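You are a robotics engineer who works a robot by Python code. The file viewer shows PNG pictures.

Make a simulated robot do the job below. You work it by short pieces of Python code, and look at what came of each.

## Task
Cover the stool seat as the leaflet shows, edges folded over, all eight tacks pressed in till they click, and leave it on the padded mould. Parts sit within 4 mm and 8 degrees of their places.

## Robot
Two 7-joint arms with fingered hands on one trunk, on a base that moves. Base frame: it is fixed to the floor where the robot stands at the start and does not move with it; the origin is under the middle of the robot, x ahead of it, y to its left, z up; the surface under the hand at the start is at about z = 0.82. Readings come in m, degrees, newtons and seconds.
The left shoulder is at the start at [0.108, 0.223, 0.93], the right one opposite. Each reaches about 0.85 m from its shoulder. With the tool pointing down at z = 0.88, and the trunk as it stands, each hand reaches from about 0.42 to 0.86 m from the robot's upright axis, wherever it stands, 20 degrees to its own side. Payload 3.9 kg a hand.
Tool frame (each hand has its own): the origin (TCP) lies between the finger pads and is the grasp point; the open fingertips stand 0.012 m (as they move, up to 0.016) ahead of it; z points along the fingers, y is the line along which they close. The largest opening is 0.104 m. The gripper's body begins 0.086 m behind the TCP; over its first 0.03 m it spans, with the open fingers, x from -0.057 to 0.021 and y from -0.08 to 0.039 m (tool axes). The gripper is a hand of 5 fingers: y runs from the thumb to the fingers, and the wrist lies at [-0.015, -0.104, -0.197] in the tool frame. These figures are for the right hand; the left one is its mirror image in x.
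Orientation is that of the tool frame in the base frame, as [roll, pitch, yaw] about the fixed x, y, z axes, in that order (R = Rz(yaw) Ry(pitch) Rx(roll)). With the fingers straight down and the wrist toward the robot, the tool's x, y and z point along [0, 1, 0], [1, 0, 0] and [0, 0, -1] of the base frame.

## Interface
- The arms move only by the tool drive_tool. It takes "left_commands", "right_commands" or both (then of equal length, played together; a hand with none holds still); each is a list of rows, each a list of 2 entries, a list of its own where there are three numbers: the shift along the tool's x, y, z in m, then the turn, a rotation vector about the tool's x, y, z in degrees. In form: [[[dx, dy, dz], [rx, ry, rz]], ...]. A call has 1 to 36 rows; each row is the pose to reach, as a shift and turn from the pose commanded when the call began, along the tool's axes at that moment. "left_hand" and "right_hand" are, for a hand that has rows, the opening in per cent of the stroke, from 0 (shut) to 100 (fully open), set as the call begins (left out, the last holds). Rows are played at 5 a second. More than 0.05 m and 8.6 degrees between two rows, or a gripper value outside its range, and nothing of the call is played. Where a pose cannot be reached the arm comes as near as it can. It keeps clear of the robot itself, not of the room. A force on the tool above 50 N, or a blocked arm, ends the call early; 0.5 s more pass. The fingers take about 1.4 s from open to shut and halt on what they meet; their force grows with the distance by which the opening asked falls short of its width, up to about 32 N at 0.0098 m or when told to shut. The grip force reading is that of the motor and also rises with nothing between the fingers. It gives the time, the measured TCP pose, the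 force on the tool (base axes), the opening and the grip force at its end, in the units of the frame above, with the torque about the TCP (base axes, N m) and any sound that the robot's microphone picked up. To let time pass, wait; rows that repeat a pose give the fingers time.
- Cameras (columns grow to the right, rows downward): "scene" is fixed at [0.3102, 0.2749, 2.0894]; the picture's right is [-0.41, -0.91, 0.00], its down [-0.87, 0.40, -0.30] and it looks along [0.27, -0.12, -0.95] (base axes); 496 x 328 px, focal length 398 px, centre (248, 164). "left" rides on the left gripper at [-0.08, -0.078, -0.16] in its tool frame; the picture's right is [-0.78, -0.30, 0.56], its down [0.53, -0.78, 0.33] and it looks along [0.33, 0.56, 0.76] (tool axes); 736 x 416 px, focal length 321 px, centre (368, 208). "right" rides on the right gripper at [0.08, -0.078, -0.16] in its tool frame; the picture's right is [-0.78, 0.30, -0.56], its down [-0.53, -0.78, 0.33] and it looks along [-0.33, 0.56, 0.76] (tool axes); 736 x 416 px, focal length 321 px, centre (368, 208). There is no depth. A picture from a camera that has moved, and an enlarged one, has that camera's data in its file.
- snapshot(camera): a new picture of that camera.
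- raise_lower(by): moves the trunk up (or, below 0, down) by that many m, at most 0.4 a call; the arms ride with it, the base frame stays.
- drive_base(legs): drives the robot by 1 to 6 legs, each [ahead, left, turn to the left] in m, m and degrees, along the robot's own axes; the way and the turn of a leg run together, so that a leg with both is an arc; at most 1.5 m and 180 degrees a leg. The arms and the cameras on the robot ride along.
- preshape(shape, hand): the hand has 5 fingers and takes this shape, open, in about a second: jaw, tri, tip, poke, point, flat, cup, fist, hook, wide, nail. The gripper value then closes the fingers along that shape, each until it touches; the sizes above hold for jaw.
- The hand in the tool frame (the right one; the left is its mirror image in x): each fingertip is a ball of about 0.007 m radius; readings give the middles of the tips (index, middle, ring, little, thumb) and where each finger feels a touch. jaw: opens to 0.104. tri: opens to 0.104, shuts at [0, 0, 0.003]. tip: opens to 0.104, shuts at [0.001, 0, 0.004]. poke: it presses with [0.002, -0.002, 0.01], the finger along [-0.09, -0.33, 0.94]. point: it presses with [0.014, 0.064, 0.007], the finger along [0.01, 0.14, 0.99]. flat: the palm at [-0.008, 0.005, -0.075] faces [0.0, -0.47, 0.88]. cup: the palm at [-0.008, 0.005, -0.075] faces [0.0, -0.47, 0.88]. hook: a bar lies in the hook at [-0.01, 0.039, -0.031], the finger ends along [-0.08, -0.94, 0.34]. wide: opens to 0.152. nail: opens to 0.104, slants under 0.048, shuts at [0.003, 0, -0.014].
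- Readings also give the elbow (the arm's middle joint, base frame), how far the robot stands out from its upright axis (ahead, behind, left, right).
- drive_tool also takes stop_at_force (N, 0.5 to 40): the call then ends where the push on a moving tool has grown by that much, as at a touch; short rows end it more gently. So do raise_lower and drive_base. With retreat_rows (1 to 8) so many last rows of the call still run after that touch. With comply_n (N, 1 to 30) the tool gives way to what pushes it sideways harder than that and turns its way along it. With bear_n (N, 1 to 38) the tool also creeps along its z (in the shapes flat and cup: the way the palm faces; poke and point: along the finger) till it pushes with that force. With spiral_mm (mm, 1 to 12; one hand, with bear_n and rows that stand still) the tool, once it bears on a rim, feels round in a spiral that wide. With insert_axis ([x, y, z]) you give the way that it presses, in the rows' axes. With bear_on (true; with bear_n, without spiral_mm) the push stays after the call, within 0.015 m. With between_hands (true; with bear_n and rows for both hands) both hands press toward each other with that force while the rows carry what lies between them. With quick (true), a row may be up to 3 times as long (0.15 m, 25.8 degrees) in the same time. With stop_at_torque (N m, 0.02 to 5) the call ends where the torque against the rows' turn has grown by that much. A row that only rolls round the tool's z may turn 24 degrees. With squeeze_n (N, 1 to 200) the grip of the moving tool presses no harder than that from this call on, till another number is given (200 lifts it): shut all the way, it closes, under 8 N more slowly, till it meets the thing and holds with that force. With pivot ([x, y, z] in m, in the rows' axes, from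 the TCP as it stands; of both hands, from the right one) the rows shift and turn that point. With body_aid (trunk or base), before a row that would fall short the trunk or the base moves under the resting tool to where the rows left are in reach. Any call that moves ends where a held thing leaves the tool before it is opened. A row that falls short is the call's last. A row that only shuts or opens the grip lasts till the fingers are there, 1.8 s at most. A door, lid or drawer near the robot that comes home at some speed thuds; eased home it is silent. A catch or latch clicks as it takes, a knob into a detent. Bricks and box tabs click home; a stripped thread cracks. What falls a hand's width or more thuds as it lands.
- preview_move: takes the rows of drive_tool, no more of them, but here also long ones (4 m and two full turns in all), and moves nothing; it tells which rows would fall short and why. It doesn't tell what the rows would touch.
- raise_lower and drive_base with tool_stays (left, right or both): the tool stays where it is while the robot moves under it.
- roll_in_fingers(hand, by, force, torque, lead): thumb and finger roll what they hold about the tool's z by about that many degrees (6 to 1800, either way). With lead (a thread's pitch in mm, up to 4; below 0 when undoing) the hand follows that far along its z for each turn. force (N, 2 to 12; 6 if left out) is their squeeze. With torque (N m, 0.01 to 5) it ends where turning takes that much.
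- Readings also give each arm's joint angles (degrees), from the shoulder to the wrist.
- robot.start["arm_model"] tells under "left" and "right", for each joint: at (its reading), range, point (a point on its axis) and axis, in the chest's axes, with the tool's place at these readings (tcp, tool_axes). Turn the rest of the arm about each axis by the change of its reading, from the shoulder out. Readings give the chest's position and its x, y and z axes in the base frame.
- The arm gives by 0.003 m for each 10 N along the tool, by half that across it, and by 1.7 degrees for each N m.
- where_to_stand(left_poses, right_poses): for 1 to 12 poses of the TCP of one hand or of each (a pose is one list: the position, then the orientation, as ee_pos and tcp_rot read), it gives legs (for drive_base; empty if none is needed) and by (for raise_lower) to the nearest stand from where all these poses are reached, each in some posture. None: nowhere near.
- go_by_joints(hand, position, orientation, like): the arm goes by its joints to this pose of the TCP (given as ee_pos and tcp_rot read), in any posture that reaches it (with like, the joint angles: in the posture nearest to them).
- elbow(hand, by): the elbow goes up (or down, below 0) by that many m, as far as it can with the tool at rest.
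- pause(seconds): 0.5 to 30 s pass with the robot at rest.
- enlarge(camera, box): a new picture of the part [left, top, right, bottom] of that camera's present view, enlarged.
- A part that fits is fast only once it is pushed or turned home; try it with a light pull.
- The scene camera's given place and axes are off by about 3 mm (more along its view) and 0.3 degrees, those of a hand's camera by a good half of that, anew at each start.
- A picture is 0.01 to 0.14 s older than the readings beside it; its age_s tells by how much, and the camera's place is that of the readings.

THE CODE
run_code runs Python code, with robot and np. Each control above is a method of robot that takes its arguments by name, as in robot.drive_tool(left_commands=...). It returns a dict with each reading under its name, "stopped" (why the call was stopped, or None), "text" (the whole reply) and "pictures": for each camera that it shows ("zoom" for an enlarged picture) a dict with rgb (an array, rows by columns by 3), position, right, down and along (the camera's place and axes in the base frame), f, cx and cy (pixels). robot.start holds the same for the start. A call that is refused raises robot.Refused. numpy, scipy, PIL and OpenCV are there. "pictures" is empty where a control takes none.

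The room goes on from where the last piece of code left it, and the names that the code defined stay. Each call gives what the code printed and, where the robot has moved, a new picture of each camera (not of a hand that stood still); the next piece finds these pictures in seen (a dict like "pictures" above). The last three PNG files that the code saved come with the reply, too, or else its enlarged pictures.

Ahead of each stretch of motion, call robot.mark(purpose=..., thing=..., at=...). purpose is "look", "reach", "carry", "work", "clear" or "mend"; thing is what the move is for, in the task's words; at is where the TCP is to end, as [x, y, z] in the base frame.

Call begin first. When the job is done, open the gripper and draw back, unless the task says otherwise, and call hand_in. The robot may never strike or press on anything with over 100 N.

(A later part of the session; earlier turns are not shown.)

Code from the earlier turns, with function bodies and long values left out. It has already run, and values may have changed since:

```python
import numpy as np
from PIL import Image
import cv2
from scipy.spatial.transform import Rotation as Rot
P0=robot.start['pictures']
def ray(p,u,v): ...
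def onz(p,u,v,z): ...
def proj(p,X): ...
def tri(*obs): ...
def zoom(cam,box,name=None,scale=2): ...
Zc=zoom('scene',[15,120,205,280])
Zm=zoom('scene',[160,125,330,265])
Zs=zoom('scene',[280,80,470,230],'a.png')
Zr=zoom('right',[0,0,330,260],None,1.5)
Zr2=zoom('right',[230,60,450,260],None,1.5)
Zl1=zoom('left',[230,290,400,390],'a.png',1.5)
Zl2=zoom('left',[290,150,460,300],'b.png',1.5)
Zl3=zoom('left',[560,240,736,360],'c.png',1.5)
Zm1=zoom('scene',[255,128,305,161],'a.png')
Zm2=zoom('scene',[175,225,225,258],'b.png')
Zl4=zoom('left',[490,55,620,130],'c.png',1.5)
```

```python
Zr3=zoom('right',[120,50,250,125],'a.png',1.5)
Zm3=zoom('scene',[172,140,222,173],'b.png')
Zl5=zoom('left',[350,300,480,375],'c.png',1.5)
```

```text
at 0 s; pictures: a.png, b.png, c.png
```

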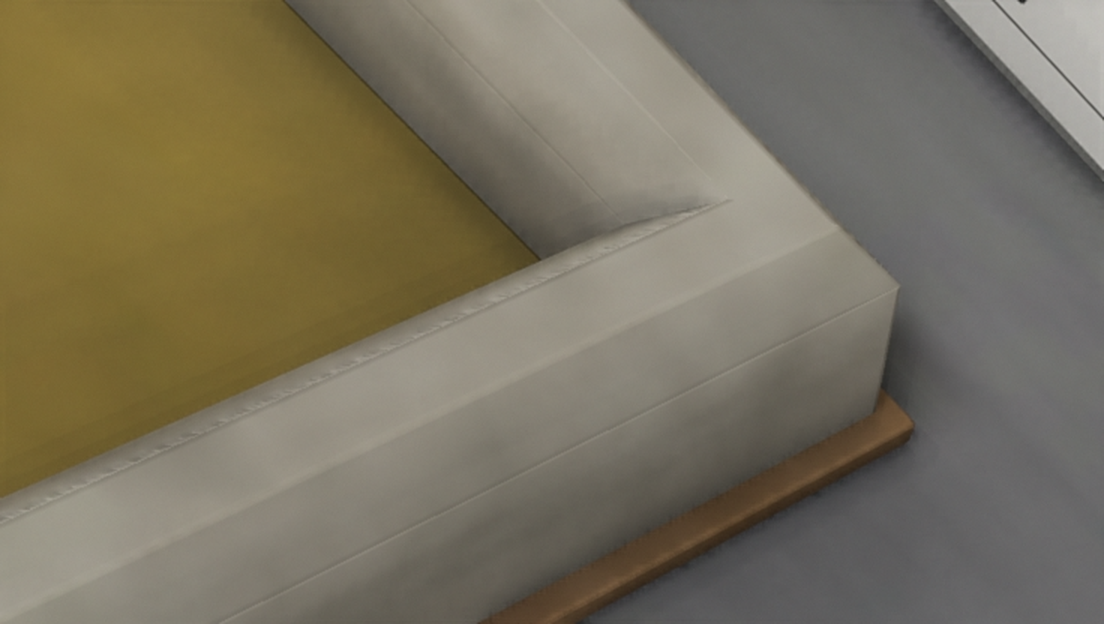

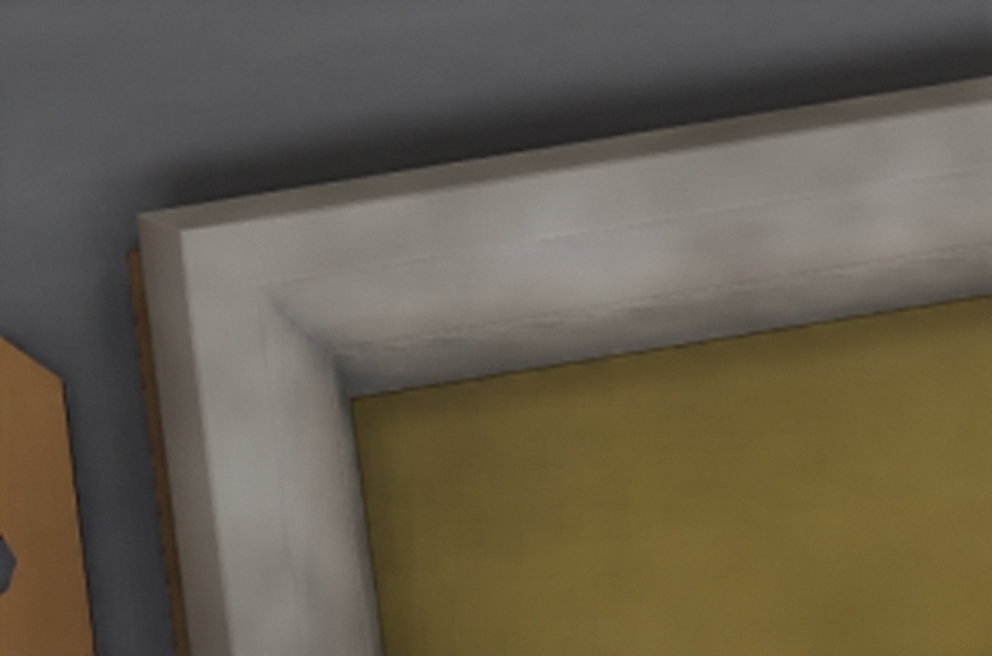

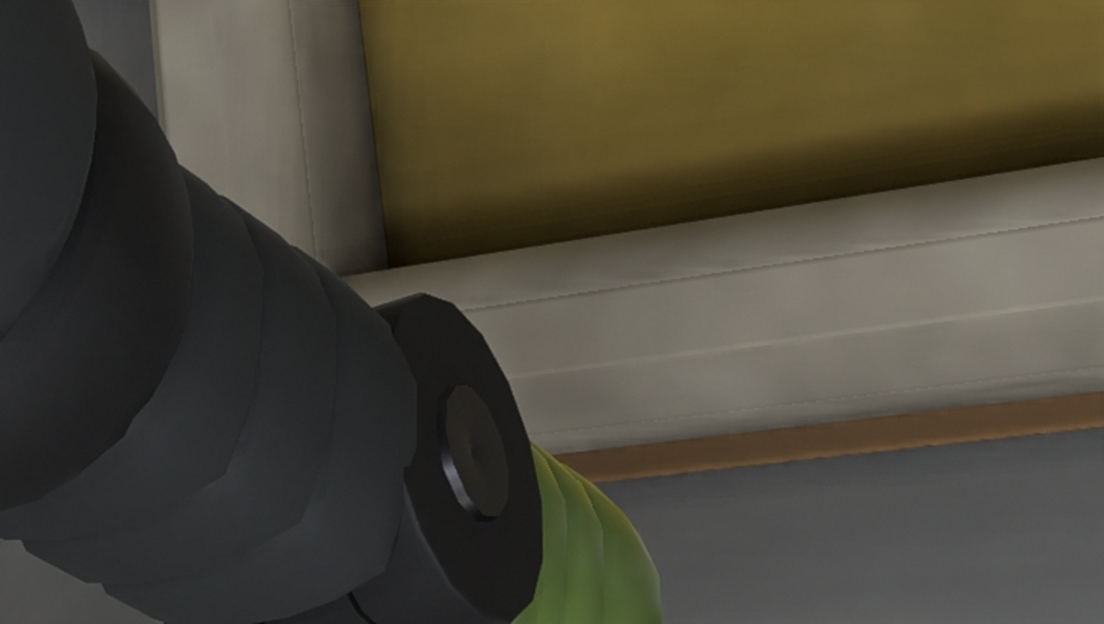

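```python
print('FR top inner',tri((Zm1,499,217),(Zl4,540,222),(Zr3,732,199)), tri((Zl4,540,222),(Zr3,732,199)))
print('FR top outer',tri((Zm1,553,146),(Zl4,591,138),(Zr3,838,227)),tri((Zl4,591,138),(Zr3,838,227)))
print('FR outer shoulder',tri((Zm1,584,117),(Zl4,632,120),(Zr3,899,286)),tri((Zl4,632,120),(Zr3,899,286)))
print('FR inner shoulder',tri((Zm1,451,310),(Zl4,507,336),(Zr3,622,222)),tri((Zl4,507,336),(Zr3,622,222)))
print('FR floor',tri((Zm1,442,355),(Zl4,526,423)))
Zm4=zoom('scene',[275,210,325,243],'a.png')
zt=0.868
print('FL top inner',onz(Zm3,258,285,zt),'NL',onz(Zm2,432,355,zt),'FR',onz(Zm1,499,217,zt),onz(Zl4,540,222,zt),'NR',onz(Zl3,708,313,zt))
```

```text
FR top inner (array([ 0.6925, -0.0137,  0.8709]), [0.0023, 0.0034, 0.002]) (array([ 0.6917, -0.0127,  0.8709]), [0.0025, 0.0025])
FR top outer (array([ 0.6998, -0.0269,  0.8718]), [0.0024, 0.0033, 0.002]) (array([ 0.6989, -0.0259,  0.8719]), [0.0025, 0.0025])
FR outer shoulder (array([ 0.7056, -0.0364,  0.8617]), [0.0024, 0.0034, 0.0021]) (array([ 0.7045, -0.0354,  0.8619]), [0.0025, 0.0025])
FR inner shoulder (array([ 0.6847, -0.002 ,  0.8602]), [0.0019, 0.0031, 0.002]) (array([ 0.6845, -0.0012,  0.8596]), [0.0024, 0.0024])
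FR floor (array([ 0.6917, -0.0067,  0.8188]), [0.0015, 0.0015])
FL top inner [0.7746 0.2881 0.868 ] NL [0.4962 0.3609 0.868 ] FR [ 0.6948 -0.0164  0.868 ] [ 0.6907 -0.0129  0.868 ] NR [0.4123 0.0617 0.868 ]
at 0 s; pictures: a.png
```

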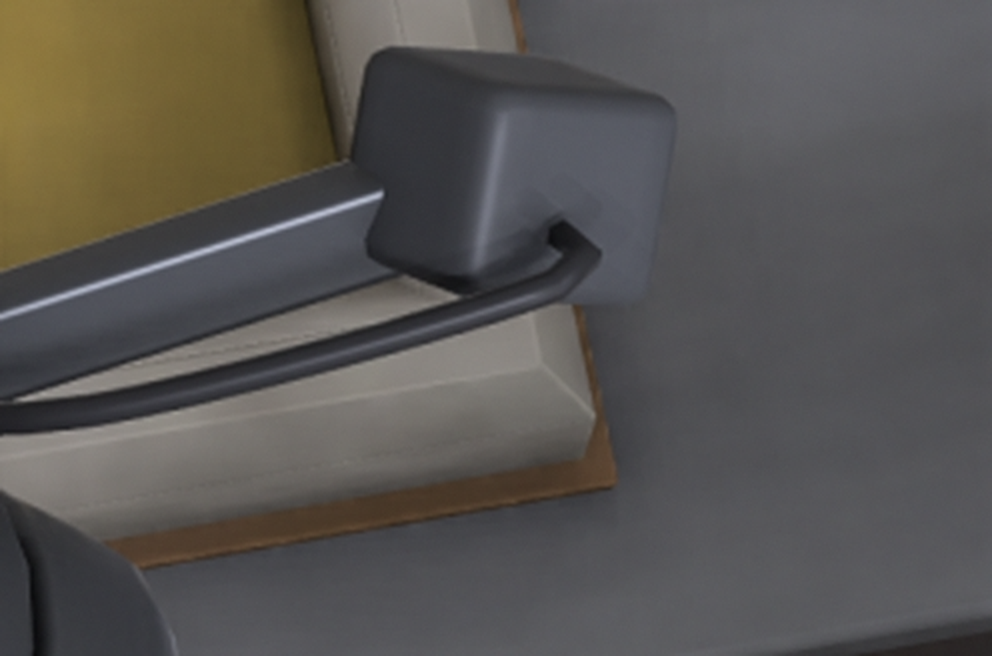

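```python
ang=np.radians(-15.0)
U=np.array([np.cos(ang),np.sin(ang),0]);V=np.array([-np.sin(ang),np.cos(ang),0]);Z=np.array([0,0,1.])
zt=0.871
FL=onz(Zm3,258,285,zt);NL=onz(Zm2,432,355,zt);FR=onz(Zm1,499,217,zt)
O=(NL+FR)/2;O[2]=0
print(O,FL,NL,FR)
RT=np.stack([U,V,Z],1)
def T(X): return (np.asarray(X)-O)@RT
def B(t): return np.asarray(t,float)@RT.T+O
print(T(FL),T(NL),T(FR))
S=P0['scene']
def rect(p,z,ur,vr,res=0.001,grid=0.05,name=None):
    us=np.arange(ur[1],ur[0],-res);vs=np.arange(vr[1],vr[0],-res)
    uu,vv=np.meshgrid(us,vs,indexing='ij')
    X=B(np.stack([uu,vv,np.full_like(uu,z)],-1))
    px=proj(p,X).astype(np.float32)-0.5
    im=cv2.remap(np.ascontiguousarray(p['rgb']),px[...,0],px[...,1],cv2.INTER_CUBIC)
    if grid:
        ov=im.copy()
        for g in np.arange(np.ceil(ur[0]/grid),np.floor(ur[1]/grid)+1)*grid:
            r=int(round((ur[1]-g)/res));cv2.line(ov,(0,r),(im.shape[1],r),(0,255,255),1);cv2.putText(im,'%.3g'%round(g,4),(2,r-2),0,0.4,(0,255,255),1)
        for g in np.arange(np.ceil(vr[0]/grid),np.floor(vr[1]/grid)+1)*grid:
            c=int(round((vr[1]-g)/res));cv2.line(ov,(c,0),(c,im.shape[0]),(0,255,255),1);cv2.putText(im,'%.3g'%round(g,4),(c+2,12),0,0.4,(0,255,255),1)
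        im=cv2.addWeighted(im,0.75,ov,0.25,0)
    if name: Image.fromarray(im).save(name)
    return im
rect(S,0.824,(-0.75,0.55),(-0.8,0.8),0.0013,0.1,'a.png')
print('robot',T([0,0,0]))
for n,(u,v) in dict(a=(249,186),b=(606,128),c=(637,448),d=(259,512),wa=(252,129),wb=(596,75),fa=(298,78),fb=(544,40),wr1=(666,122),wr2=(699,435),fr1=(717,159),fr2=(744,373),wn1=(639,512),wn2=(264,574),fn1=(593,572),fn2=(322,618),wl1=(188,198),wl2=(194,520),fl1=(141,251),fl2=(141,475),h1=(338,92),h2=(506,65),h3=(700,199),h4=(716,342),h5=(546,556),h6=(362,588),h7=(164,434),h8=(162,286),t1=(639,85),t2=(640,115),tl1=(77,10),tl2=(76,640),tn1=(400,653),tn2=(900,575)).items():
    print(n,T(onz(Zc,u,v,0.825)))
```

```text
[0.5948 0.1725 0.    ] [0.7735 0.288  0.871 ] [0.4957 0.3607 0.871 ] [ 0.6938 -0.0157  0.871 ]
[0.1427 0.1578 0.871 ] [-0.1444  0.1561  0.871 ] [ 0.1444 -0.1561  0.871 ]
robot [-0.5298 -0.3206  0.    ]
a [0.1892 0.5758 0.825 ]
b [0.1912 0.2852 0.825 ]
c [-0.0746  0.2852  0.825 ]
d [-0.0756  0.5749  0.825 ]
wa [0.2383 0.5721 0.825 ]
wb [0.2391 0.2891 0.825 ]
fa [0.2772 0.5333 0.825 ]
fb [0.2776 0.3292 0.825 ]
wr1 [0.1883 0.236  0.825 ]
wr2 [-0.0725  0.2368  0.825 ]
fr1 [0.1494 0.1982 0.825 ]
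fr2 [-0.0299  0.1968  0.825 ]
wn1 [-0.1235  0.2883  0.825 ]
wn2 [-0.1228  0.5724  0.825 ]
fn1 [-0.1624  0.327   0.825 ]
fn2 [-0.1624  0.5304  0.825 ]
wl1 [0.187  0.6248 0.825 ]
wl2 [-0.0735  0.624   0.825 ]
fl1 [0.1483 0.6626 0.825 ]
fl2 [-0.0323  0.6637  0.825 ]
h1 [0.2593 0.501  0.825 ]
h2 [0.2603 0.3622 0.825 ]
h3 [0.1177 0.2155 0.825 ]
h4 [-0.0017  0.2157  0.825 ]
h5 [-0.1447  0.3611  0.825 ]
h6 [-0.1454  0.4998  0.825 ]
h7 [-0.0033  0.6459  0.825 ]
h8 [0.1163 0.6463 0.825 ]
t1 [0.2244 0.2548 0.825 ]
t2 [0.1979 0.2565 0.825 ]
tl1 [0.3695 0.7145 0.825 ]
tl2 [-0.1481  0.7123  0.825 ]
tn1 [-0.1974  0.474   0.825 ]
tn2 [-0.2028  0.0983  0.825 ]
at 0 s; pictures: a.png
```

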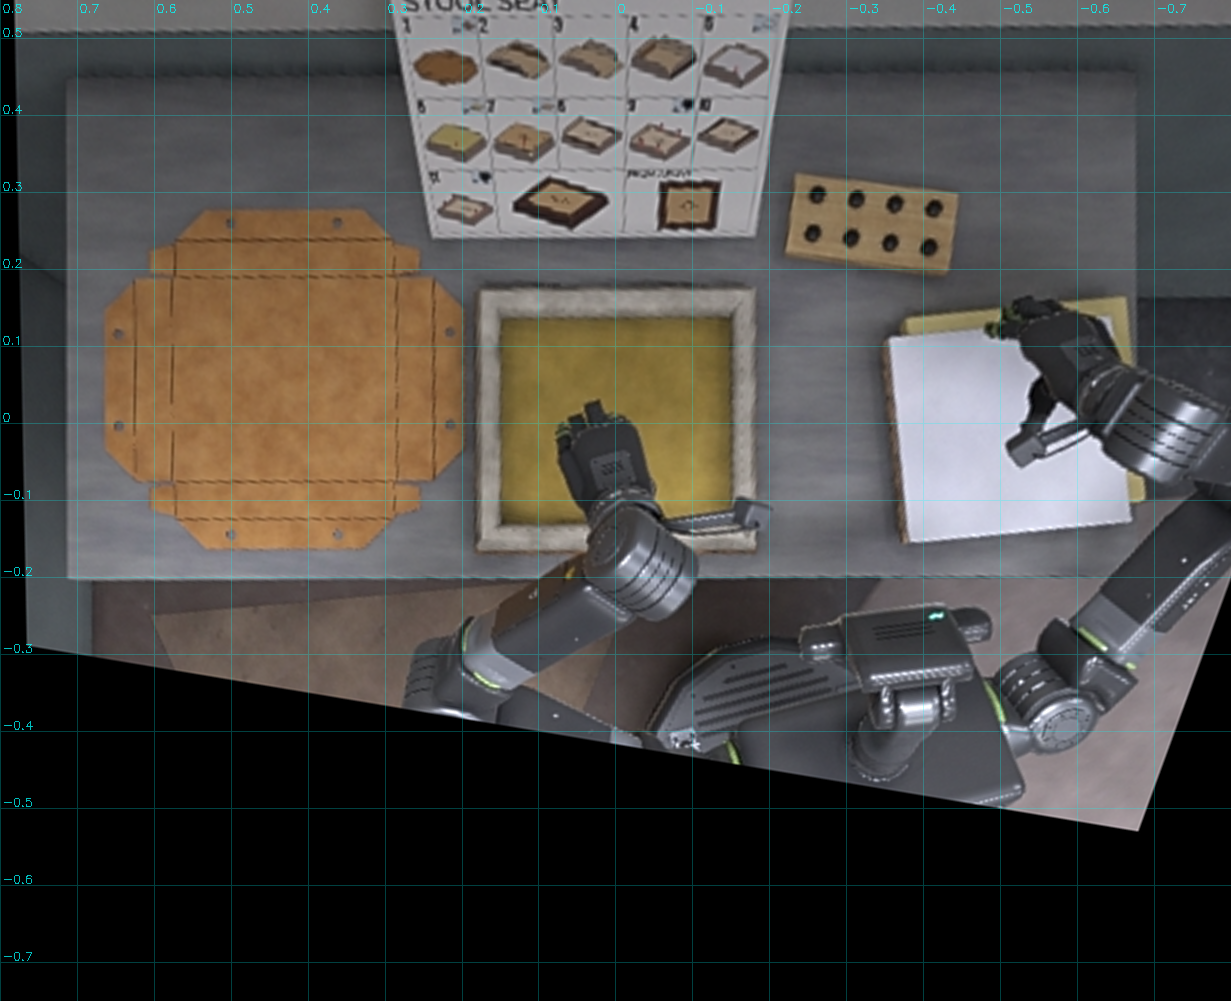

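```python
from scipy.optimize import least_squares
AM=robot.start['arm_model']
LAST=dict(robot.start)
def fk_chest(h,q,full=False):
    m=AM[h];R=np.eye(3);t=np.zeros(3);pts=[]
    for i in range(7):
        a=np.array(m['axis'][i]);a=a/np.linalg.norm(a);p=np.array(m['point'][i])
        pts.append(R@p+t)
        Ri=Rot.from_rotvec(a*np.radians(q[i]-m['at'][i])).as_matrix()
        t=R@(p-Ri@p)+t;R=R@Ri
    P=R@np.array(m['tcp'])+t;Rt=R@np.array(m['tool_axes']).T
    return (P,Rt,np.array(pts)) if full else (P,Rt)
def chest(r=None):
    r=r or LAST
    return np.array(r['chest position']),np.array(r['chest axes']).T
def fk(h,q,ch=None):
    c,Rc=ch or chest();P,Rt,pts=fk_chest(h,q,True)
    return c+Rc@P,Rc@Rt,pts@Rc.T+c
for h in('left','right'):
    P,Rt,pts=fk(h,LAST[h+'_joint angles']);print(P,LAST[h+'_ee_pos']);print(Rt);print(pts)
def rpy(R): return Rot.from_matrix(R).as_euler('xyz',degrees=True)
def Rm(r): return Rot.from_euler('xyz',r,degrees=True).as_matrix()
def RzY(z,y):
    # tool rotation in base from tool z and y given in table frame
    z=np.array(z,float);z/=np.linalg.norm(z);y=np.array(y,float);y-=z*(y@z);y/=np.linalg.norm(y)
    return RT@np.stack([np.cross(y,z),y,z],1)
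def pose(t,R): return [float(x) for x in list(B(t))+list(rpy(R))]
Rd=RzY([0,0,-1],[1,0,0])
print(robot.where_to_stand(left_poses=[pose([0.12,0.43,0.835],Rd),pose([-0.1,0.43,0.835],Rd)])['text'])
print(robot.where_to_stand(right_poses=[pose([0.28,-0.42,0.86],Rd),pose([-0.115,0.07,0.9],Rd),pose([0.115,0.07,0.9],Rd)])['text'])
```

```text
[0.4603 0.2045 1.1231] [0.4729, 0.2077, 1.1204]
[[-0.0008  0.9999  0.009 ]
 [ 1.      0.0008  0.0035]
 [ 0.0034  0.009  -0.9999]]
[[0.1068 0.1539 0.9293]
 [0.1068 0.2234 0.9294]
 [0.1621 0.2883 0.9782]
 [0.2949 0.426  1.1063]
 [0.3217 0.3681 1.1819]
 [0.3541 0.2187 1.3195]
 [0.3876 0.2189 1.2759]]
[ 0.4584 -0.2123  1.0875] [0.4695, -0.2083, 1.0861]
[[ 0.0001  0.9999  0.0083]
 [ 1.     -0.0001  0.0036]
 [ 0.0036  0.0083 -1.    ]]
[[ 0.1068 -0.1532  0.9293]
 [ 0.1069 -0.2227  0.9294]
 [ 0.1634 -0.2925  0.9691]
 [ 0.3004 -0.443   1.0767]
 [ 0.3253 -0.3821  1.1504]
 [ 0.3523 -0.2281  1.2838]
 [ 0.3858 -0.2279  1.2402]]
legs: [[0.15, 0.225, 0.0]]
by: 0.0
legs: [[0.075, 0.15, 0.0], [0.0, 0.0, 15.0]]
by: 0.0
at 0 s; pictures: scene
```

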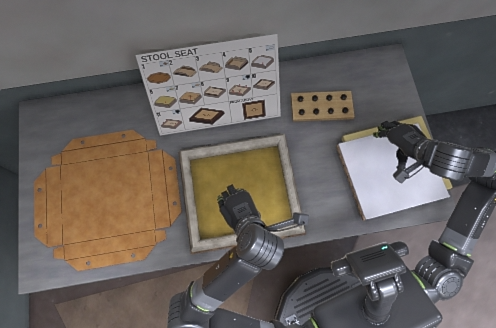

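```python
from scipy.spatial.transform import Slerp, RotationSpline
from scipy.interpolate import PchipInterpolator
def ik(h,P,R,ch=None,q0=None,n=12,seed=0):
    c,Rc=ch or chest();Pc=Rc.T@(np.array(P)-c);Rcw=Rc.T@R
    rg=np.array(AM[h]['range']);mid=rg.mean(1);half=(rg[:,1]-rg[:,0])/2
    rs=np.random.RandomState(seed);out=[]
    def f(q):
        p,r=fk_chest(h,q)
        return np.r_[(p-Pc)*1000,np.degrees(Rot.from_matrix(r@Rcw.T).as_rotvec())*3,((q-mid)/half)**3*0.7]
    for i in range(n):
        s=np.clip(np.array(q0,float),rg[:,0]+1,rg[:,1]-1) if (q0 is not None and i==0) else rs.uniform(rg[:,0],rg[:,1])
        r=least_squares(f,s,bounds=(rg[:,0],rg[:,1]),max_nfev=80)
        out.append((np.linalg.norm(r.fun[:6]),r.cost,r.x))
    out.sort(key=lambda a:a[1]);return out
def upd(r):
    global LAST
    LAST={**LAST,**{k:v for k,v in r.items() if k not in('pictures',)}}
    return r
def meas(h): return np.array(LAST[h+'_ee_pos']),Rm(LAST[h+'_tcp_rot'])
CMD={}
def sync(*hs):
    for h in hs or('left','right'): CMD[h]=meas(h)
sync()
def dense(start,wps,N=400):
    Ps=[start[0]]+[np.array(w[0],float) for w in wps];Rs=[start[1]]+[w[1] for w in wps]
    rot=Rot.from_matrix(np.array(Rs))
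    d=[max(np.linalg.norm(Ps[i+1]-Ps[i])/0.05,np.degrees((rot[i].inv()*rot[i+1]).magnitude())/8.6,1e-3) for i in range(len(Ps)-1)]
    t=np.r_[0,np.cumsum(d)];s=np.linspace(0,t[-1],N)
    P=PchipInterpolator(t,np.array(Ps)@RT,axis=0)(s)@RT.T if len(Ps)>2 else Ps[0]+np.outer(s/t[-1],Ps[1]-Ps[0])
    R=Slerp(t,rot)(np.clip(s,0,t[-1]))
    return P,R
def plan(h,wps,step=0.04,dstep=7.5,n=None,ease=True,start=None):
    P,R=dense(start or CMD[h],wps)
    c=np.r_[0,np.cumsum(np.maximum(np.linalg.norm(np.diff(P,axis=0),axis=1)/step,np.degrees((R[:-1].inv()*R[1:]).magnitude())/dstep)+1e-9)]
    need=max(1,int(np.ceil(c[-1]+(1.5 if ease and c[-1]>1.5 else 0))))
    n=max(n or 0,need)
    w=np.ones(n)
    if ease and n>=4: w[0]=0.55;w[-2]=0.7;w[-1]=0.3
    tt=np.cumsum(w)/w.sum()*c[-1]
    ii=np.interp(tt,c,np.arange(len(c)))
    Pn=np.stack([np.interp(ii,np.arange(len(c)),P[:,k]) for k in range(3)],1)
    Rn=Slerp(np.arange(len(c)),R)(np.clip(ii,0,len(c)-1)).as_matrix()
    return list(zip(Pn,Rn))
def torows(h,poses,base=None):
    P,R=base or CMD[h]
    return [[[float(x) for x in R.T@(p-P)],[float(x) for x in np.degrees(Rot.from_matrix(R.T@r).as_rotvec())]] for p,r in poses]
def W(t,R): return (B(t),R)
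def show(r=None,hs=('left','right')):
    r=r or LAST
    print('t=%.1f'%r['clock'],'stopped:',r.get('stopped'))
    for h in hs:
        if h+'_ee_pos' not in r: continue
        P,R=meas(h)
        e=np.degrees(Rot.from_matrix(CMD[h][1].T@R).magnitude())
        print(' ',h,'T',T(P),'dcmd',((P-CMD[h][0])@RT*1000).round(1),'%.1fdeg'%e,'F',(np.array(r[h+'_force'])@RT).round(1),'M',(np.array(r[h+'_torque'])@RT).round(2),'w',r[h+'_width'],'g',r[h+'_grip_force'],'q',np.round(r[h+'_joint angles']).astype(int))
    std=('clock','left_ee','left_tcp','left_force','left_torque','left_width','left_grip','left_shape','left_fingertips','left_joint','left_elbow','right_ee','right_tcp','right_force','right_torque','right_width','right_grip','right_shape','right_fingertips','right_joint','right_elbow','trunk travel','robot x','stands out','chest')
    for l in r['text'].split('\n'):
        if l.strip() and not l.startswith(std): print('  >',l)
def mkplans(left,right,step,dstep,ease,n=None):
    w={h:x for h,x in(('left',left),('right',right)) if x is not None}
    pl={h:plan(h,x,step,dstep,n,ease) for h,x in w.items()}
    n=max(len(p) for p in pl.values())
    return {h:plan(h,x,step,dstep,n,ease) for h,x in w.items()}
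def play(pl,lh=None,rh=None,quiet=False,**kw):
    n=len(next(iter(pl.values())));k=int(np.ceil(n/36));m=int(np.ceil(n/k))
    for i in range(0,n,m):
        a={h+'_commands':torows(h,p[i:i+m]) for h,p in pl.items()}
        if lh is not None:a['left_hand']=lh
        if rh is not None:a['right_hand']=rh
        r=upd(robot.drive_tool(**a,**kw))
        for h,p in pl.items(): CMD[h]=p[i:i+m][-1]
        if r['stopped']: break
    if not quiet: show(r,tuple(pl))
    if r['stopped'] or 'bear_n' in kw or 'comply_n' in kw: sync(*pl)
    return r
def go(left=None,right=None,lh=None,rh=None,step=0.04,dstep=7.5,ease=True,hold=0,n=None,**kw):
    pl=mkplans(left,right,step,dstep,ease,n)
    for h in pl: pl[h]=pl[h]+[pl[h][-1]]*hold
    return play(pl,lh,rh,**kw)
def prev(left=None,right=None):
    a={h+'_commands':torows(h,w) for h,w in(('left',left),('right',right)) if w is not None}
    print(robot.preview_move(**a)['text'])
def mark(p,thing,t): robot.mark(purpose=p,thing=thing,at=[round(float(x),4) for x in B(t)])
def basepose():
    x,y,hd=LAST['robot x, y, heading'];t=T([x,y,0]);return t[0],t[1],hd+15.0
def legto(u,v,hd=0):
    x,y,h0=LAST['robot x, y, heading'];D=B([u,v,0])[:2]-np.array([x,y]);th=np.radians(hd-15-h0);h0=np.radians(h0)
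    d=np.array([[np.cos(h0),np.sin(h0)],[-np.sin(h0),np.cos(h0)]])@D
    if abs(th)>1e-4:
        M=np.array([[np.sin(th),-(1-np.cos(th))],[1-np.cos(th),np.sin(th)]])/th;d=np.linalg.solve(M,d)
    return [float(d[0]),float(d[1]),float(np.degrees(th))]
def fakechest(u,v,z,x=0.03,bow=10,hd=0):
    Rb=RT@Rot.from_euler('z',hd,degrees=True).as_matrix()
    return B([u,v,z])+Rb@np.array([x,0,0]),Rb@Rot.from_euler('y',bow,degrees=True).as_matrix()
def Rside(h,yaw,tilt):
    s=1 if h=='right' else -1
    y=np.radians(yaw);t=np.radians(tilt)
    return RzY([np.sin(y)*np.cos(t),s*np.cos(y)*np.cos(t),-np.sin(t)],[0,0,-1])
def Rdown(yaw=0,pitch=0):
    return Rot.from_euler('z',yaw,degrees=True).as_matrix()@RzY([np.sin(np.radians(pitch)),0,-np.cos(np.radians(pitch))],[1,0,0])
for z,x,bow in((0.945,0.078,21),(1.1,0.05,12),(1.2,0.03,5)):
    ch=fakechest(-0.63,0.43,z,x,bow);print('chest',z)
    for nm,h,t,R in(('drag0','left',[0.11,0.43,0.836],Rdown(-30)),('drag1','left',[-0.11,0.43,0.836],Rdown(-30)),('pinR30','right',[-0.225,0.215,0.825],Rside('right',30,0)),('pinR45','right',[-0.225,0.215,0.825],Rside('right',45,0)),('plR45','right',[-0.06,0.215,0.872],Rside('right',45,0)),('pinL45','left',[-0.225,0.645,0.825],Rside('left',45,0))):
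        o=ik(h,B(t),R,ch,LAST[h+'_joint angles'],5);print(nm,[(round(a[0],1),a[2].round().astype(int).tolist()) for a in o[:3]])
```

```text
chest 0.945
drag0 [(np.float64(0.0), [114, 9, -74, 53, 74, -69, 14]), (np.float64(0.0), [122, 10, -92, 53, 90, -61, 15]), (np.float64(7.0), [142, -2, -147, 51, -22, 40, 172])]
drag1 [(np.float64(0.0), [121, 29, -82, 114, 73, -77, 57]), (np.float64(11.4), [-53, 147, 90, 116, 75, -68, 59]), (np.float64(42.3), [170, 9, -147, 108, -14, 18, 172])]
pinR30 [(np.float64(0.0), [76, 107, -61, 143, -54, 34, -42]), (np.float64(0.0), [76, 107, -61, 143, -54, 34, -42]), (np.float64(0.0), [-9, 66, 42, 143, -75, 64, -24])]
pinR45 [(np.float64(27.3), [-62, 75, 85, 144, -72, 42, -18]), (np.float64(27.3), [50, 116, -42, 144, 137, -20, 135]), (np.float64(27.3), [169, 114, -136, 144, -80, 61, -12])]
plR45 [(np.float64(0.0), [89, 76, -56, 123, -88, 51, 1]), (np.float64(0.0), [89, 76, -56, 123, -88, 51, 1]), (np.float64(0.0), [81, 74, -47, 123, -90, 54, 1])]
pinL45 [(np.float64(24.3), [32, 129, -36, 144, 22, 16, -110]), (np.float64(24.4), [-29, 69, 57, 144, -77, 53, -16]), (np.float64(24.4), [88, 108, -71, 144, 115, -33, 154])]
chest 1.1
drag0 [(np.float64(0.0), [89, 5, -73, 44, 65, -56, 8]), (np.float64(0.0), [97, 6, -93, 44, -96, 48, -169]), (np.float64(0.0), [76, -7, -23, 44, -156, 69, 172])]
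drag1 [(np.float64(0.0), [88, 29, -84, 110, 49, -70, 55]), (np.float64(0.0), [101, 28, -100, 110, -127, 60, -116]), (np.float64(23.7), [34, -23, -18, 111, 164, 101, 166])]
pinR30 [(np.float64(0.0), [18, 90, -44, 129, -66, 15, -56]), (np.float64(0.0), [18, 90, -44, 129, -66, 15, -56]), (np.float64(0.0), [-18, 63, 9, 129, -89, 44, -44])]
pinR45 [(np.float64(0.0), [-19, 42, 13, 138, -115, 55, -26]), (np.float64(0.0), [-34, 110, -6, 138, 132, 21, 119]), (np.float64(0.0), [50, 91, -81, 138, -164, 14, 46])]
plR45 [(np.float64(0.0), [56, 69, -57, 114, -102, 34, -7]), (np.float64(0.0), [56, 69, -57, 114, -102, 34, -7]), (np.float64(0.0), [46, 66, -44, 114, -104, 39, -9])]
pinL45 [(np.float64(0.0), [-19, 42, 14, 137, -113, 54, -28]), (np.float64(0.0), [-32, 108, -8, 137, 130, 19, 119]), (np.float64(0.0), [57, 91, -88, 137, -164, 12, 45])]
chest 1.2
drag0 [(np.float64(3.4), [78, -11, -63, 7, 69, -41, -18]), (np.float64(3.4), [78, -11, -78, 7, -96, 40, 162]), (np.float64(3.4), [81, -17, 113, 7, 83, 39, 150])]
drag1 [(np.float64(0.0), [60, 25, -76, 100, 35, -65, 45]), (np.float64(0.0), [86, 24, -108, 100, 41, -50, 68]), (np.float64(0.0), [81, 26, -102, 100, -139, 53, -117])]
pinR30 [(np.float64(0.0), [16, 75, -55, 113, -65, 16, -71]), (np.float64(0.0), [28, 76, -69, 113, -56, 13, -78]), (np.float64(0.0), [-8, 64, -23, 113, -82, 30, -61])]
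pinR45 [(np.float64(0.0), [38, 77, -87, 121, -28, -11, -98]), (np.float64(0.0), [-21, 47, -6, 121, -115, 35, -34]), (np.float64(0.0), [-19, 56, -14, 121, -118, 26, -25])]
plR45 [(np.float64(0.0), [41, 61, -61, 100, -101, 24, -20]), (np.float64(0.0), [41, 61, -61, 100, -101, 24, -20]), (np.float64(0.0), [29, 55, -42, 100, -104, 33, -24])]
pinL45 [(np.float64(0.0), [36, 77, -84, 120, -30, -9, -96]), (np.float64(0.0), [-21, 52, -9, 120, -114, 30, -33]), (np.float64(0.0), [-19, 16, 14, 120, 62, -65, 125])]
at 0 s; pictures: none, as the robot has not moved
```

```python
mark('reach','cover',[0.11,0.43,0.87])
r=upd(robot.raise_lower(by=0.18,tool_stays='both'));sync();show(r)
print(r['chest position'],r['chest axes'],r['stands out'],r['trunk travel left (down, up)'])
leg=legto(-0.63,0.43,0);print(leg)
r=upd(robot.drive_base(legs=[leg]));sync();show(r);print(basepose(),T(r['chest position']),r['stands out'])
```

```text
t=3.2 stopped: None
  left T [-0.1274  0.0037  1.1186] dcmd [0. 0. 0.] 0.0deg F [-0.2 -0.7 -0.3] M [-0.01 -0.01  0.  ] w 0.1037 g 0.0 q [116  53 -82 115  80 -90  61]
  right T [-0.0216 -0.4007  1.084 ] dcmd [0. 0. 0.] 0.0deg F [0.  0.3 0.6] M [ 0.01 -0.01 -0.03] w 0.1036 g 0.0 q [ 110   56  -79  119 -104   89 -118]
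[-0.0, 0.0036, 1.1414] [[0.9969, 0.0, -0.0787], [-0.0003, 1.0, -0.0036], [0.0787, 0.0036, 0.9969]] [0.548, 0.388, 0.547, 0.548] [-0.255, 0.136]
[-0.004320825063486192, 0.7585473008413484, -14.900000000000002]
t=7.9 stopped: None
  left T [-0.1618  0.6203  1.1212] dcmd [0. 0. 0.] 0.0deg F [ 0.  -0.4  1.4] M [-0.03  0.    0.05] w 0.1037 g 0.0 q [116  54 -82 113  80 -89  59]
  right T [-0.1649  0.2027  1.0869] dcmd [0. 0. 0.] 0.0deg F [0.6 0.8 1. ] M [-0.02 -0.04  0.01] w 0.1036 g 0.0 q [ 109   54  -80  116 -105   89 -119]
(np.float64(-0.6300541231152598), np.float64(0.41391789480888297), 0.09999999999999964) [-0.6449  0.409   1.1416] [0.545, 0.395, 0.539, 0.55]
at 8 s; pictures: scene, right, left
```

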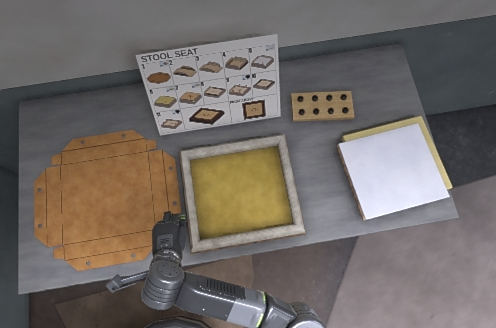

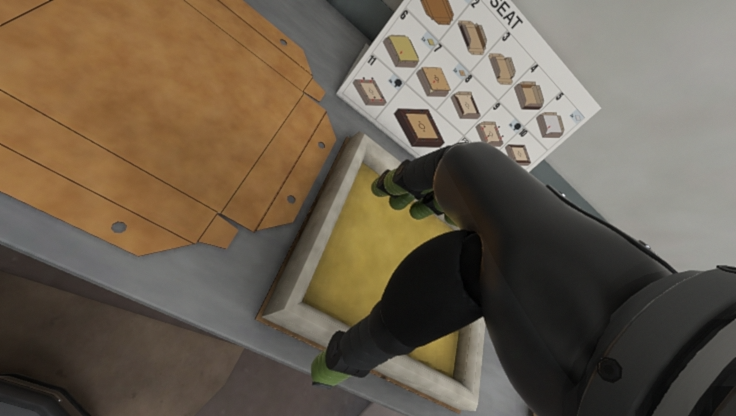

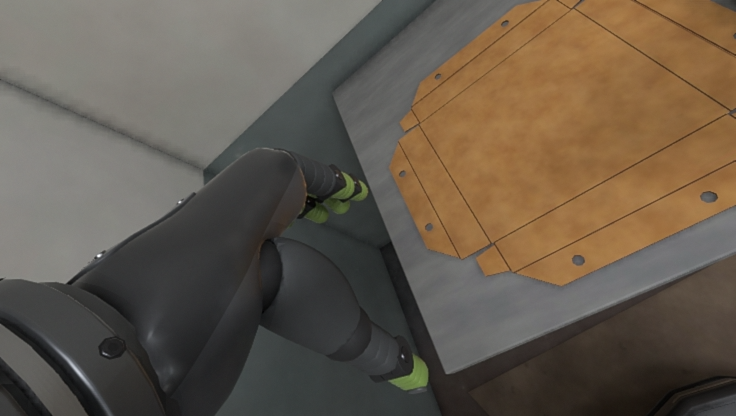

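```python
P1=dict(seen)
Zs1=zoom('scene',[315,110,485,222],'a.png')
Zt1=zoom('scene',[285,82,360,132],'b.png')
Zm5=zoom('scene',[150,128,340,254])
Zlf=zoom('right',[320,0,620,190],'c.png',1.5)
Zlf2=zoom('scene',[120,25,300,144])
```

```text
at 8 s; pictures: a.png, b.png, c.png
```

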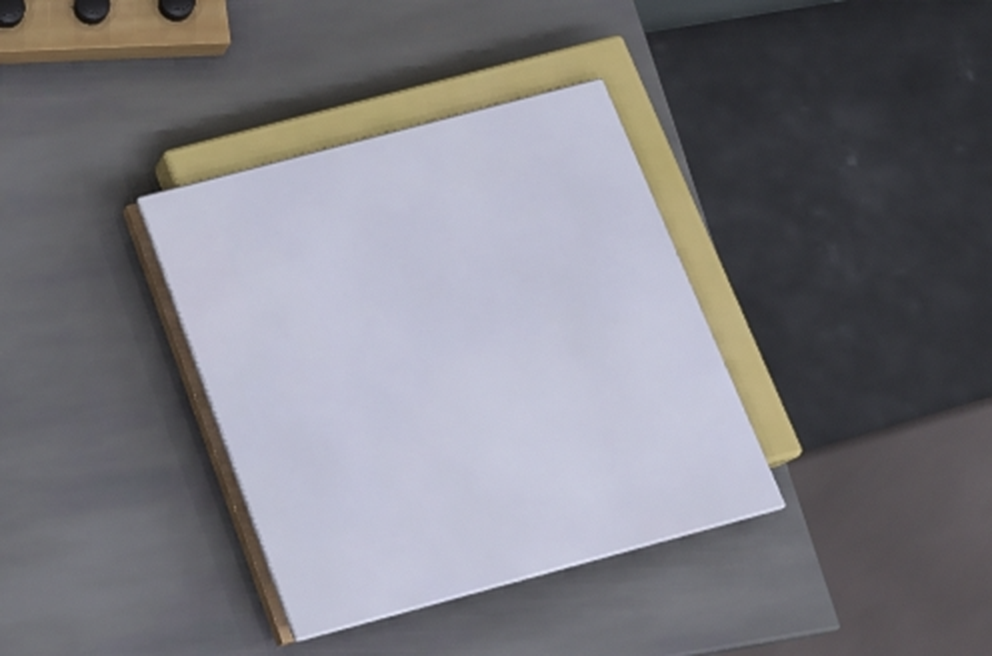

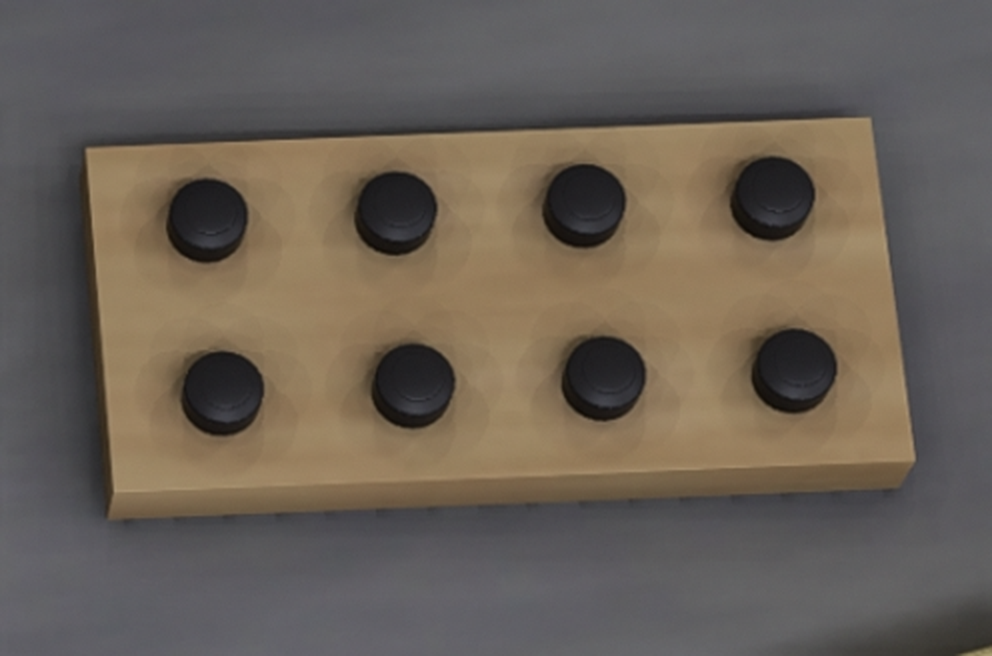

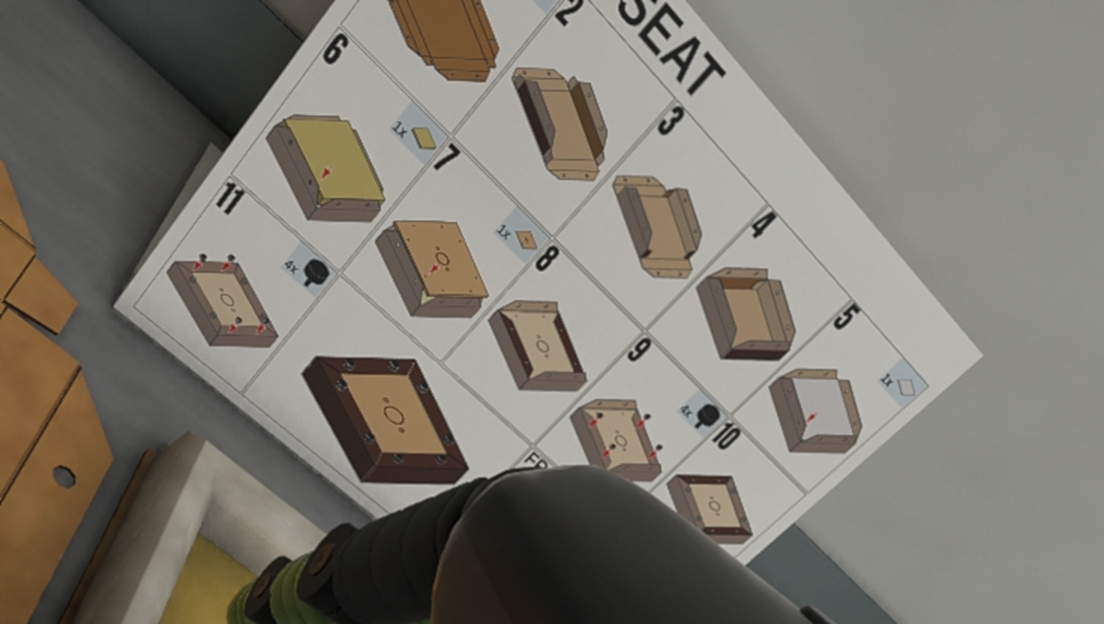

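```python
def Tt(*o):
    X,e=tri(*o);return T(X),e
print('leaflet top right',Tt((Zlf,983,355),(S,277,34)),'bottom left',Tt((Zlf,114,305),(Zm,98,50)))
L,R_=P1['left'],P1['right']
print('h5',Tt((L,709,197),(R_,119,227.5)),Tt((L,709,197),(Zc,546,556)),Tt((R_,119,227.5),(Zc,546,556)))
print('table corner',T(onz(L,447,373,0.824)))
for n,(u,v) in dict(a=(139,199),b=(602,80),c=(785,506),d=(298,640)).items(): print('wad',T(onz(Zs1,u,v,0.884)))
for n,(u,v) in dict(a=(166,151),b=(622,37),c=(801,452)).items(): print('foam',T(onz(Zs1,u,v,0.879)))
for n,(u,v) in dict(a=(127,207),b=(283,641)).items(): print('board',T(onz(Zs1,u,v,0.85)))
prev(left=[W([0.11,0.43,0.86],Rdown(-25)),W([0.11,0.43,0.834],Rdown(-25)),W([-0.11,0.43,0.834],Rdown(-25))],right=[W([-0.25,0.17,0.95],Rside('right',35,25)),W([-0.28,0.13,0.84],Rside('right',35,0)),W([-0.225,0.215,0.825],Rside('right',35,0))])
```

```text
leaflet top right (array([ 0.3922, -0.1765,  1.0874]), [0.001, 0.001]) bottom left (array([0.2412, 0.2416, 0.8265]), [0.0032, 0.0032])
h5 (array([-0.1475,  0.3663,  0.8276]), [0.0012, 0.0012]) (array([-0.1452,  0.3628,  0.8177]), [0.0015, 0.0015]) (array([-0.1396,  0.3714,  0.793 ]), [0.002, 0.002])
table corner [-0.2034  0.7167  0.824 ]
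wad [ 0.0915 -0.3379  0.884 ]
wad [ 0.1181 -0.6116  0.884 ]
wad [-0.1345 -0.636   0.884 ]
wad [-0.1613 -0.3628  0.884 ]
foam [ 0.1185 -0.361   0.879 ]
foam [ 0.1435 -0.6332  0.879 ]
foam [-0.1067 -0.6566  0.879 ]
board [ 0.099  -0.3403  0.85  ]
board [-0.1565 -0.3656  0.85  ]
left hand would fall short: row 1, 2 (row 1: the arm is stretched; short by 0.018 m and 1.0 degrees; another posture of the arm reaches the last pose; with body_aid the robot looks for a place from which the rows are in reach)
left fingertips at the last pose, as now bent (base frame): [[0.642, 0.575, 0.829], [0.653, 0.588, 0.828], [0.665, 0.6, 0.832], [0.672, 0.614, 0.851], [0.556, 0.655, 0.83]]
right fingertips at the last pose, as now bent (base frame): [[0.442, 0.437, 0.765], [0.432, 0.451, 0.764], [0.418, 0.461, 0.764], [0.393, 0.46, 0.766], [0.437, 0.441, 0.882]]
at 8 s; pictures: scene
```

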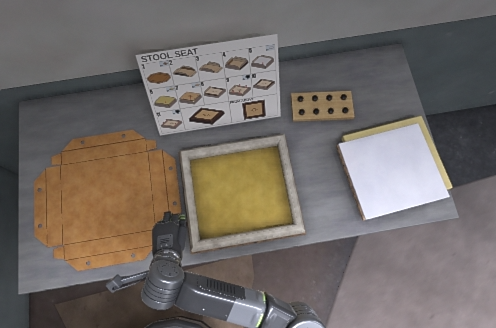

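```python
def handpts(h,op=100):
    g=0.007+0.052*op/100
    pts=[]
    def seg(a,b,ra,rb,n=5):
        for t in np.linspace(0,1,n): pts.append([*(np.array(a)*(1-t)+np.array(b)*t),ra*(1-t)+rb*t])
    for x,z in((0.006,0.004),(-0.011,0.004),(-0.028,0),(-0.043,-0.015)):
        mid=[x*1.15+0.003,0.034+0.55*(g-0.007),-0.035]
        seg([x,g,z],mid,0.007,0.010);seg(mid,[x*1.15+0.003,0.028,-0.08],0.010,0.013)
    seg([0,-g,0.003],[0,-0.03-0.5*(g-0.007),-0.045],0.007,0.012);seg([0,-0.03-0.5*(g-0.007),-0.045],[-0.005,-0.045,-0.095],0.012,0.022)
    for x in(-0.038,0.003): seg([x,0.018,-0.088],[x*0.6-0.007,-0.04,-0.125],0.02,0.025)
    seg([-0.015,-0.06,-0.14],[-0.015,-0.104,-0.197],0.036,0.055)
    seg([0.01,-0.08,-0.165],[0.085,-0.085,-0.17],0.012,0.028)
    a=np.array(pts)
    if h=='left': a[:,0]*=-1
    return a
def sdbox(X,lo,hi):
    c=(np.array(lo)+hi)/2;e=(np.array(hi)-lo)/2;q=np.abs(X-c)-e
    return np.linalg.norm(np.maximum(q,0),axis=-1)+np.minimum(q.max(-1),0)
def sdleaf(X):
    s=(X[:,0]-0.241)*0.5+(X[:,2]-0.824)*0.866;n=-(X[:,0]-0.241)*0.866+(X[:,2]-0.824)*0.5
    return sdbox(np.stack([s,X[:,1],n],1),[0,-0.18,-0.05],[0.305,0.243,0])
OBS={'table':lambda X:sdbox(X,[-0.203,-0.675,0.76],[0.45,0.716,0.824]),'mould':lambda X:sdbox(X,[-0.165,-0.177,0.8],[0.165,0.18,0.871]),'leaflet':sdleaf}
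def clear(h,poses,op=100,obs=None):
    hp=handpts(h,op);res={}
    for i,(P,R) in enumerate(poses):
        X=T(P+hp[:,:3]@R.T)
        for k,f in(obs or OBS).items():
            d=f(X)-hp[:,3];j=d.argmin()
            if k not in res or d[j]<res[k][0]: res[k]=(round(float(d[j]),4),i,hp[j,:3].round(3).tolist())
    print(h,len(poses),res)
def prevpl(pl): 
    print('\n'.join(l for l in robot.preview_move(**{h+'_commands':torows(h,p[:36]) for h,p in pl.items()})['text'].split('\n') if 'fingertips at' not in l) or 'all in reach')
wl=[W([0.03,0.46,0.93],Rdown(-17)),W([0.078,0.432,0.85],Rdown(-20))]
wr=[W([-0.255,0.15,0.95],Rside('right',35,25)),W([-0.27,0.145,0.835],Rside('right',35,0))]
pl=mkplans(wl,wr,0.04,7.5,True)
clear('left',pl['left'],50);clear('right',pl['right'],50);prevpl(pl)
prev(left=[W([0.078,0.432,0.832],Rdown(-20)),W([-0.148,0.432,0.832],Rdown(-20))])
```

```text
left 23 {'table': (0.015, 22, [-0.006, 0.033, 0.004]), 'mould': (0.2166, 22, [-0.01, 0.048, -0.035]), 'leaflet': (0.2021, 22, [-0.01, 0.048, -0.035])}
right 23 {'table': (0.0522, 21, [0.006, 0.033, 0.004]), 'mould': (0.0874, 19, [0.006, 0.033, 0.004]), 'leaflet': (0.4475, 0, [0.006, 0.033, 0.004])}
every row is in reach
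every row is in reach
left fingertips at the last pose, as now bent (base frame): [[0.609, 0.591, 0.827], [0.619, 0.604, 0.826], [0.63, 0.618, 0.83], [0.636, 0.632, 0.849], [0.517, 0.663, 0.829]]
at 8 s; pictures: scene
```

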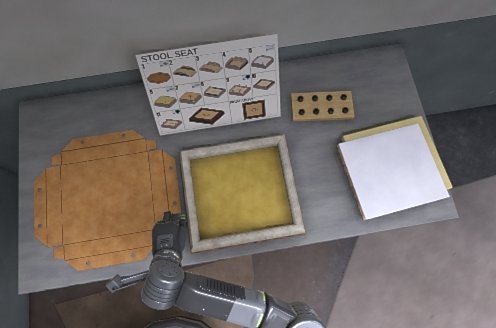

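```python
mark('reach','cover',[0.078,0.432,0.836])
r=play(pl,lh=50,rh=45)
r=go(left=[W([0.078,0.432,0.828],Rdown(-20))],step=0.004,ease=False,stop_at_force=3)
print(LAST['left_fingertips'])
```

```text
t=14.1 stopped: None
  left T [0.0797 0.4313 0.8486] dcmd [ 1.7 -0.7 -1.4] 0.2deg F [-0.   0.1  0.4] M [-0.   -0.02 -0.01] w 0.0511 g 0.1 q [ 84   2 -87  33  73 -47  16]
  right T [-0.2668  0.1468  0.8325] dcmd [ 3.2  1.8 -2.5] 0.2deg F [-0.7 -0.3 -0.9] M [ 0.01 -0.01  0.04] w 0.0469 g 0.0 q [  71   90 -110  121  -35   13  -91]
  > left joints allow a turn about the tool's z of: [10.0, -40.0]
  > right joints allow a turn about the tool's z of: [340.0, -10.0]
t=15.8 stopped: stopped in row 6 (left hand): the force on the tool changed by as much as was asked; the commanded pose now lies on the row's line, as far along as the tool got
  left T [0.0788 0.4326 0.836 ] dcmd [0.8 0.6 8. ] 0.2deg F [-0.9 -0.2  0.2] M [-0.01 -0.    0.03] w 0.0512 g 0.0 q [ 83   1 -87  32  73 -46  16]
  > left_touch: [[-0.0106, 0.0354, 0.0117], -, -, -, -]
  > left joints allow a turn about the tool's z of: [10.0, -40.0]
  > stopped in row 6 (left hand): the force on the tool changed by as much as was asked; the commanded pose now lies on the row's line, as far along as the tool got
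[[-0.0061, 0.0325, 0.0043], [0.0105, 0.0336, 0.0044], [0.0272, 0.0342, 0.0003], [0.0433, 0.0364, -0.012], [-0.0001, -0.033, 0.0034]]
at 16 s; pictures: scene, right, left
```

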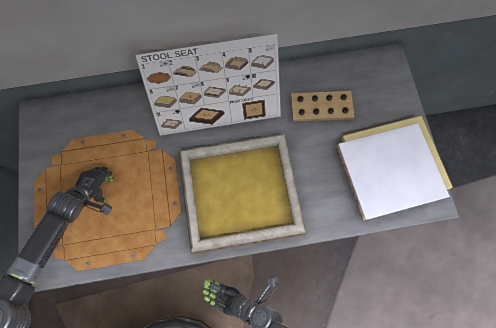

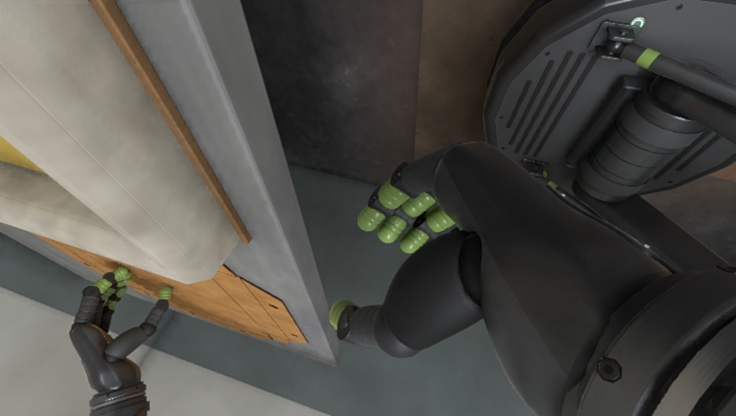

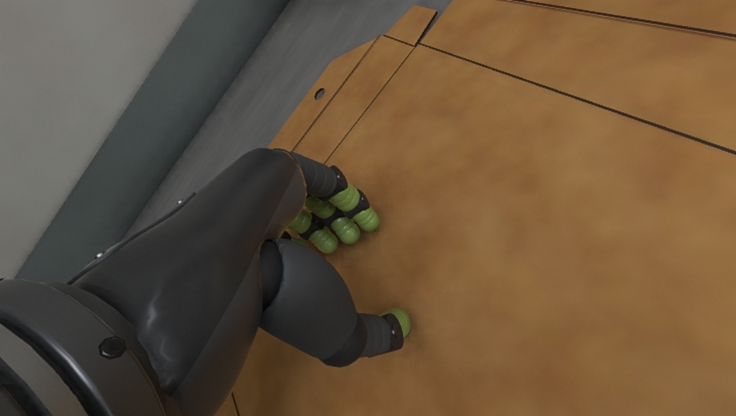

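```python
mark('work','cover',[-0.145,0.435,0.836])
P,R=CMD['left']
pl={'left':[(P,R)]*3+plan('left',[(P-0.15*U+0.003*V,R)],step=0.018)}
r=play(pl,bear_n=7)
Za=zoom('scene',[10,140,210,328],'a.png')
rect(Za,0.8245,(-0.36,0.3),(0.1,0.75),0.001,0.05,'b.png');
```

```text
t=18.9 stopped: None
  left T [-0.0688  0.4363  0.8348] dcmd [ 2.4  0.7 -1.2] 0.3deg F [1.6 0.9 7.3] M [-0.13 -0.16  0.07] w 0.0474 g 1.4 q [ 82  25 -92  89  48 -59  56]
  > left_touch: [[-0.0093, 0.0334, 0.0118], -, -, -, [-0.0035, -0.0303, 0.0109]]
  > left joints allow a turn about the tool's z of: [100.0, -120.0]
at 19 s; pictures: scene, right, left, a.png, b.png
```

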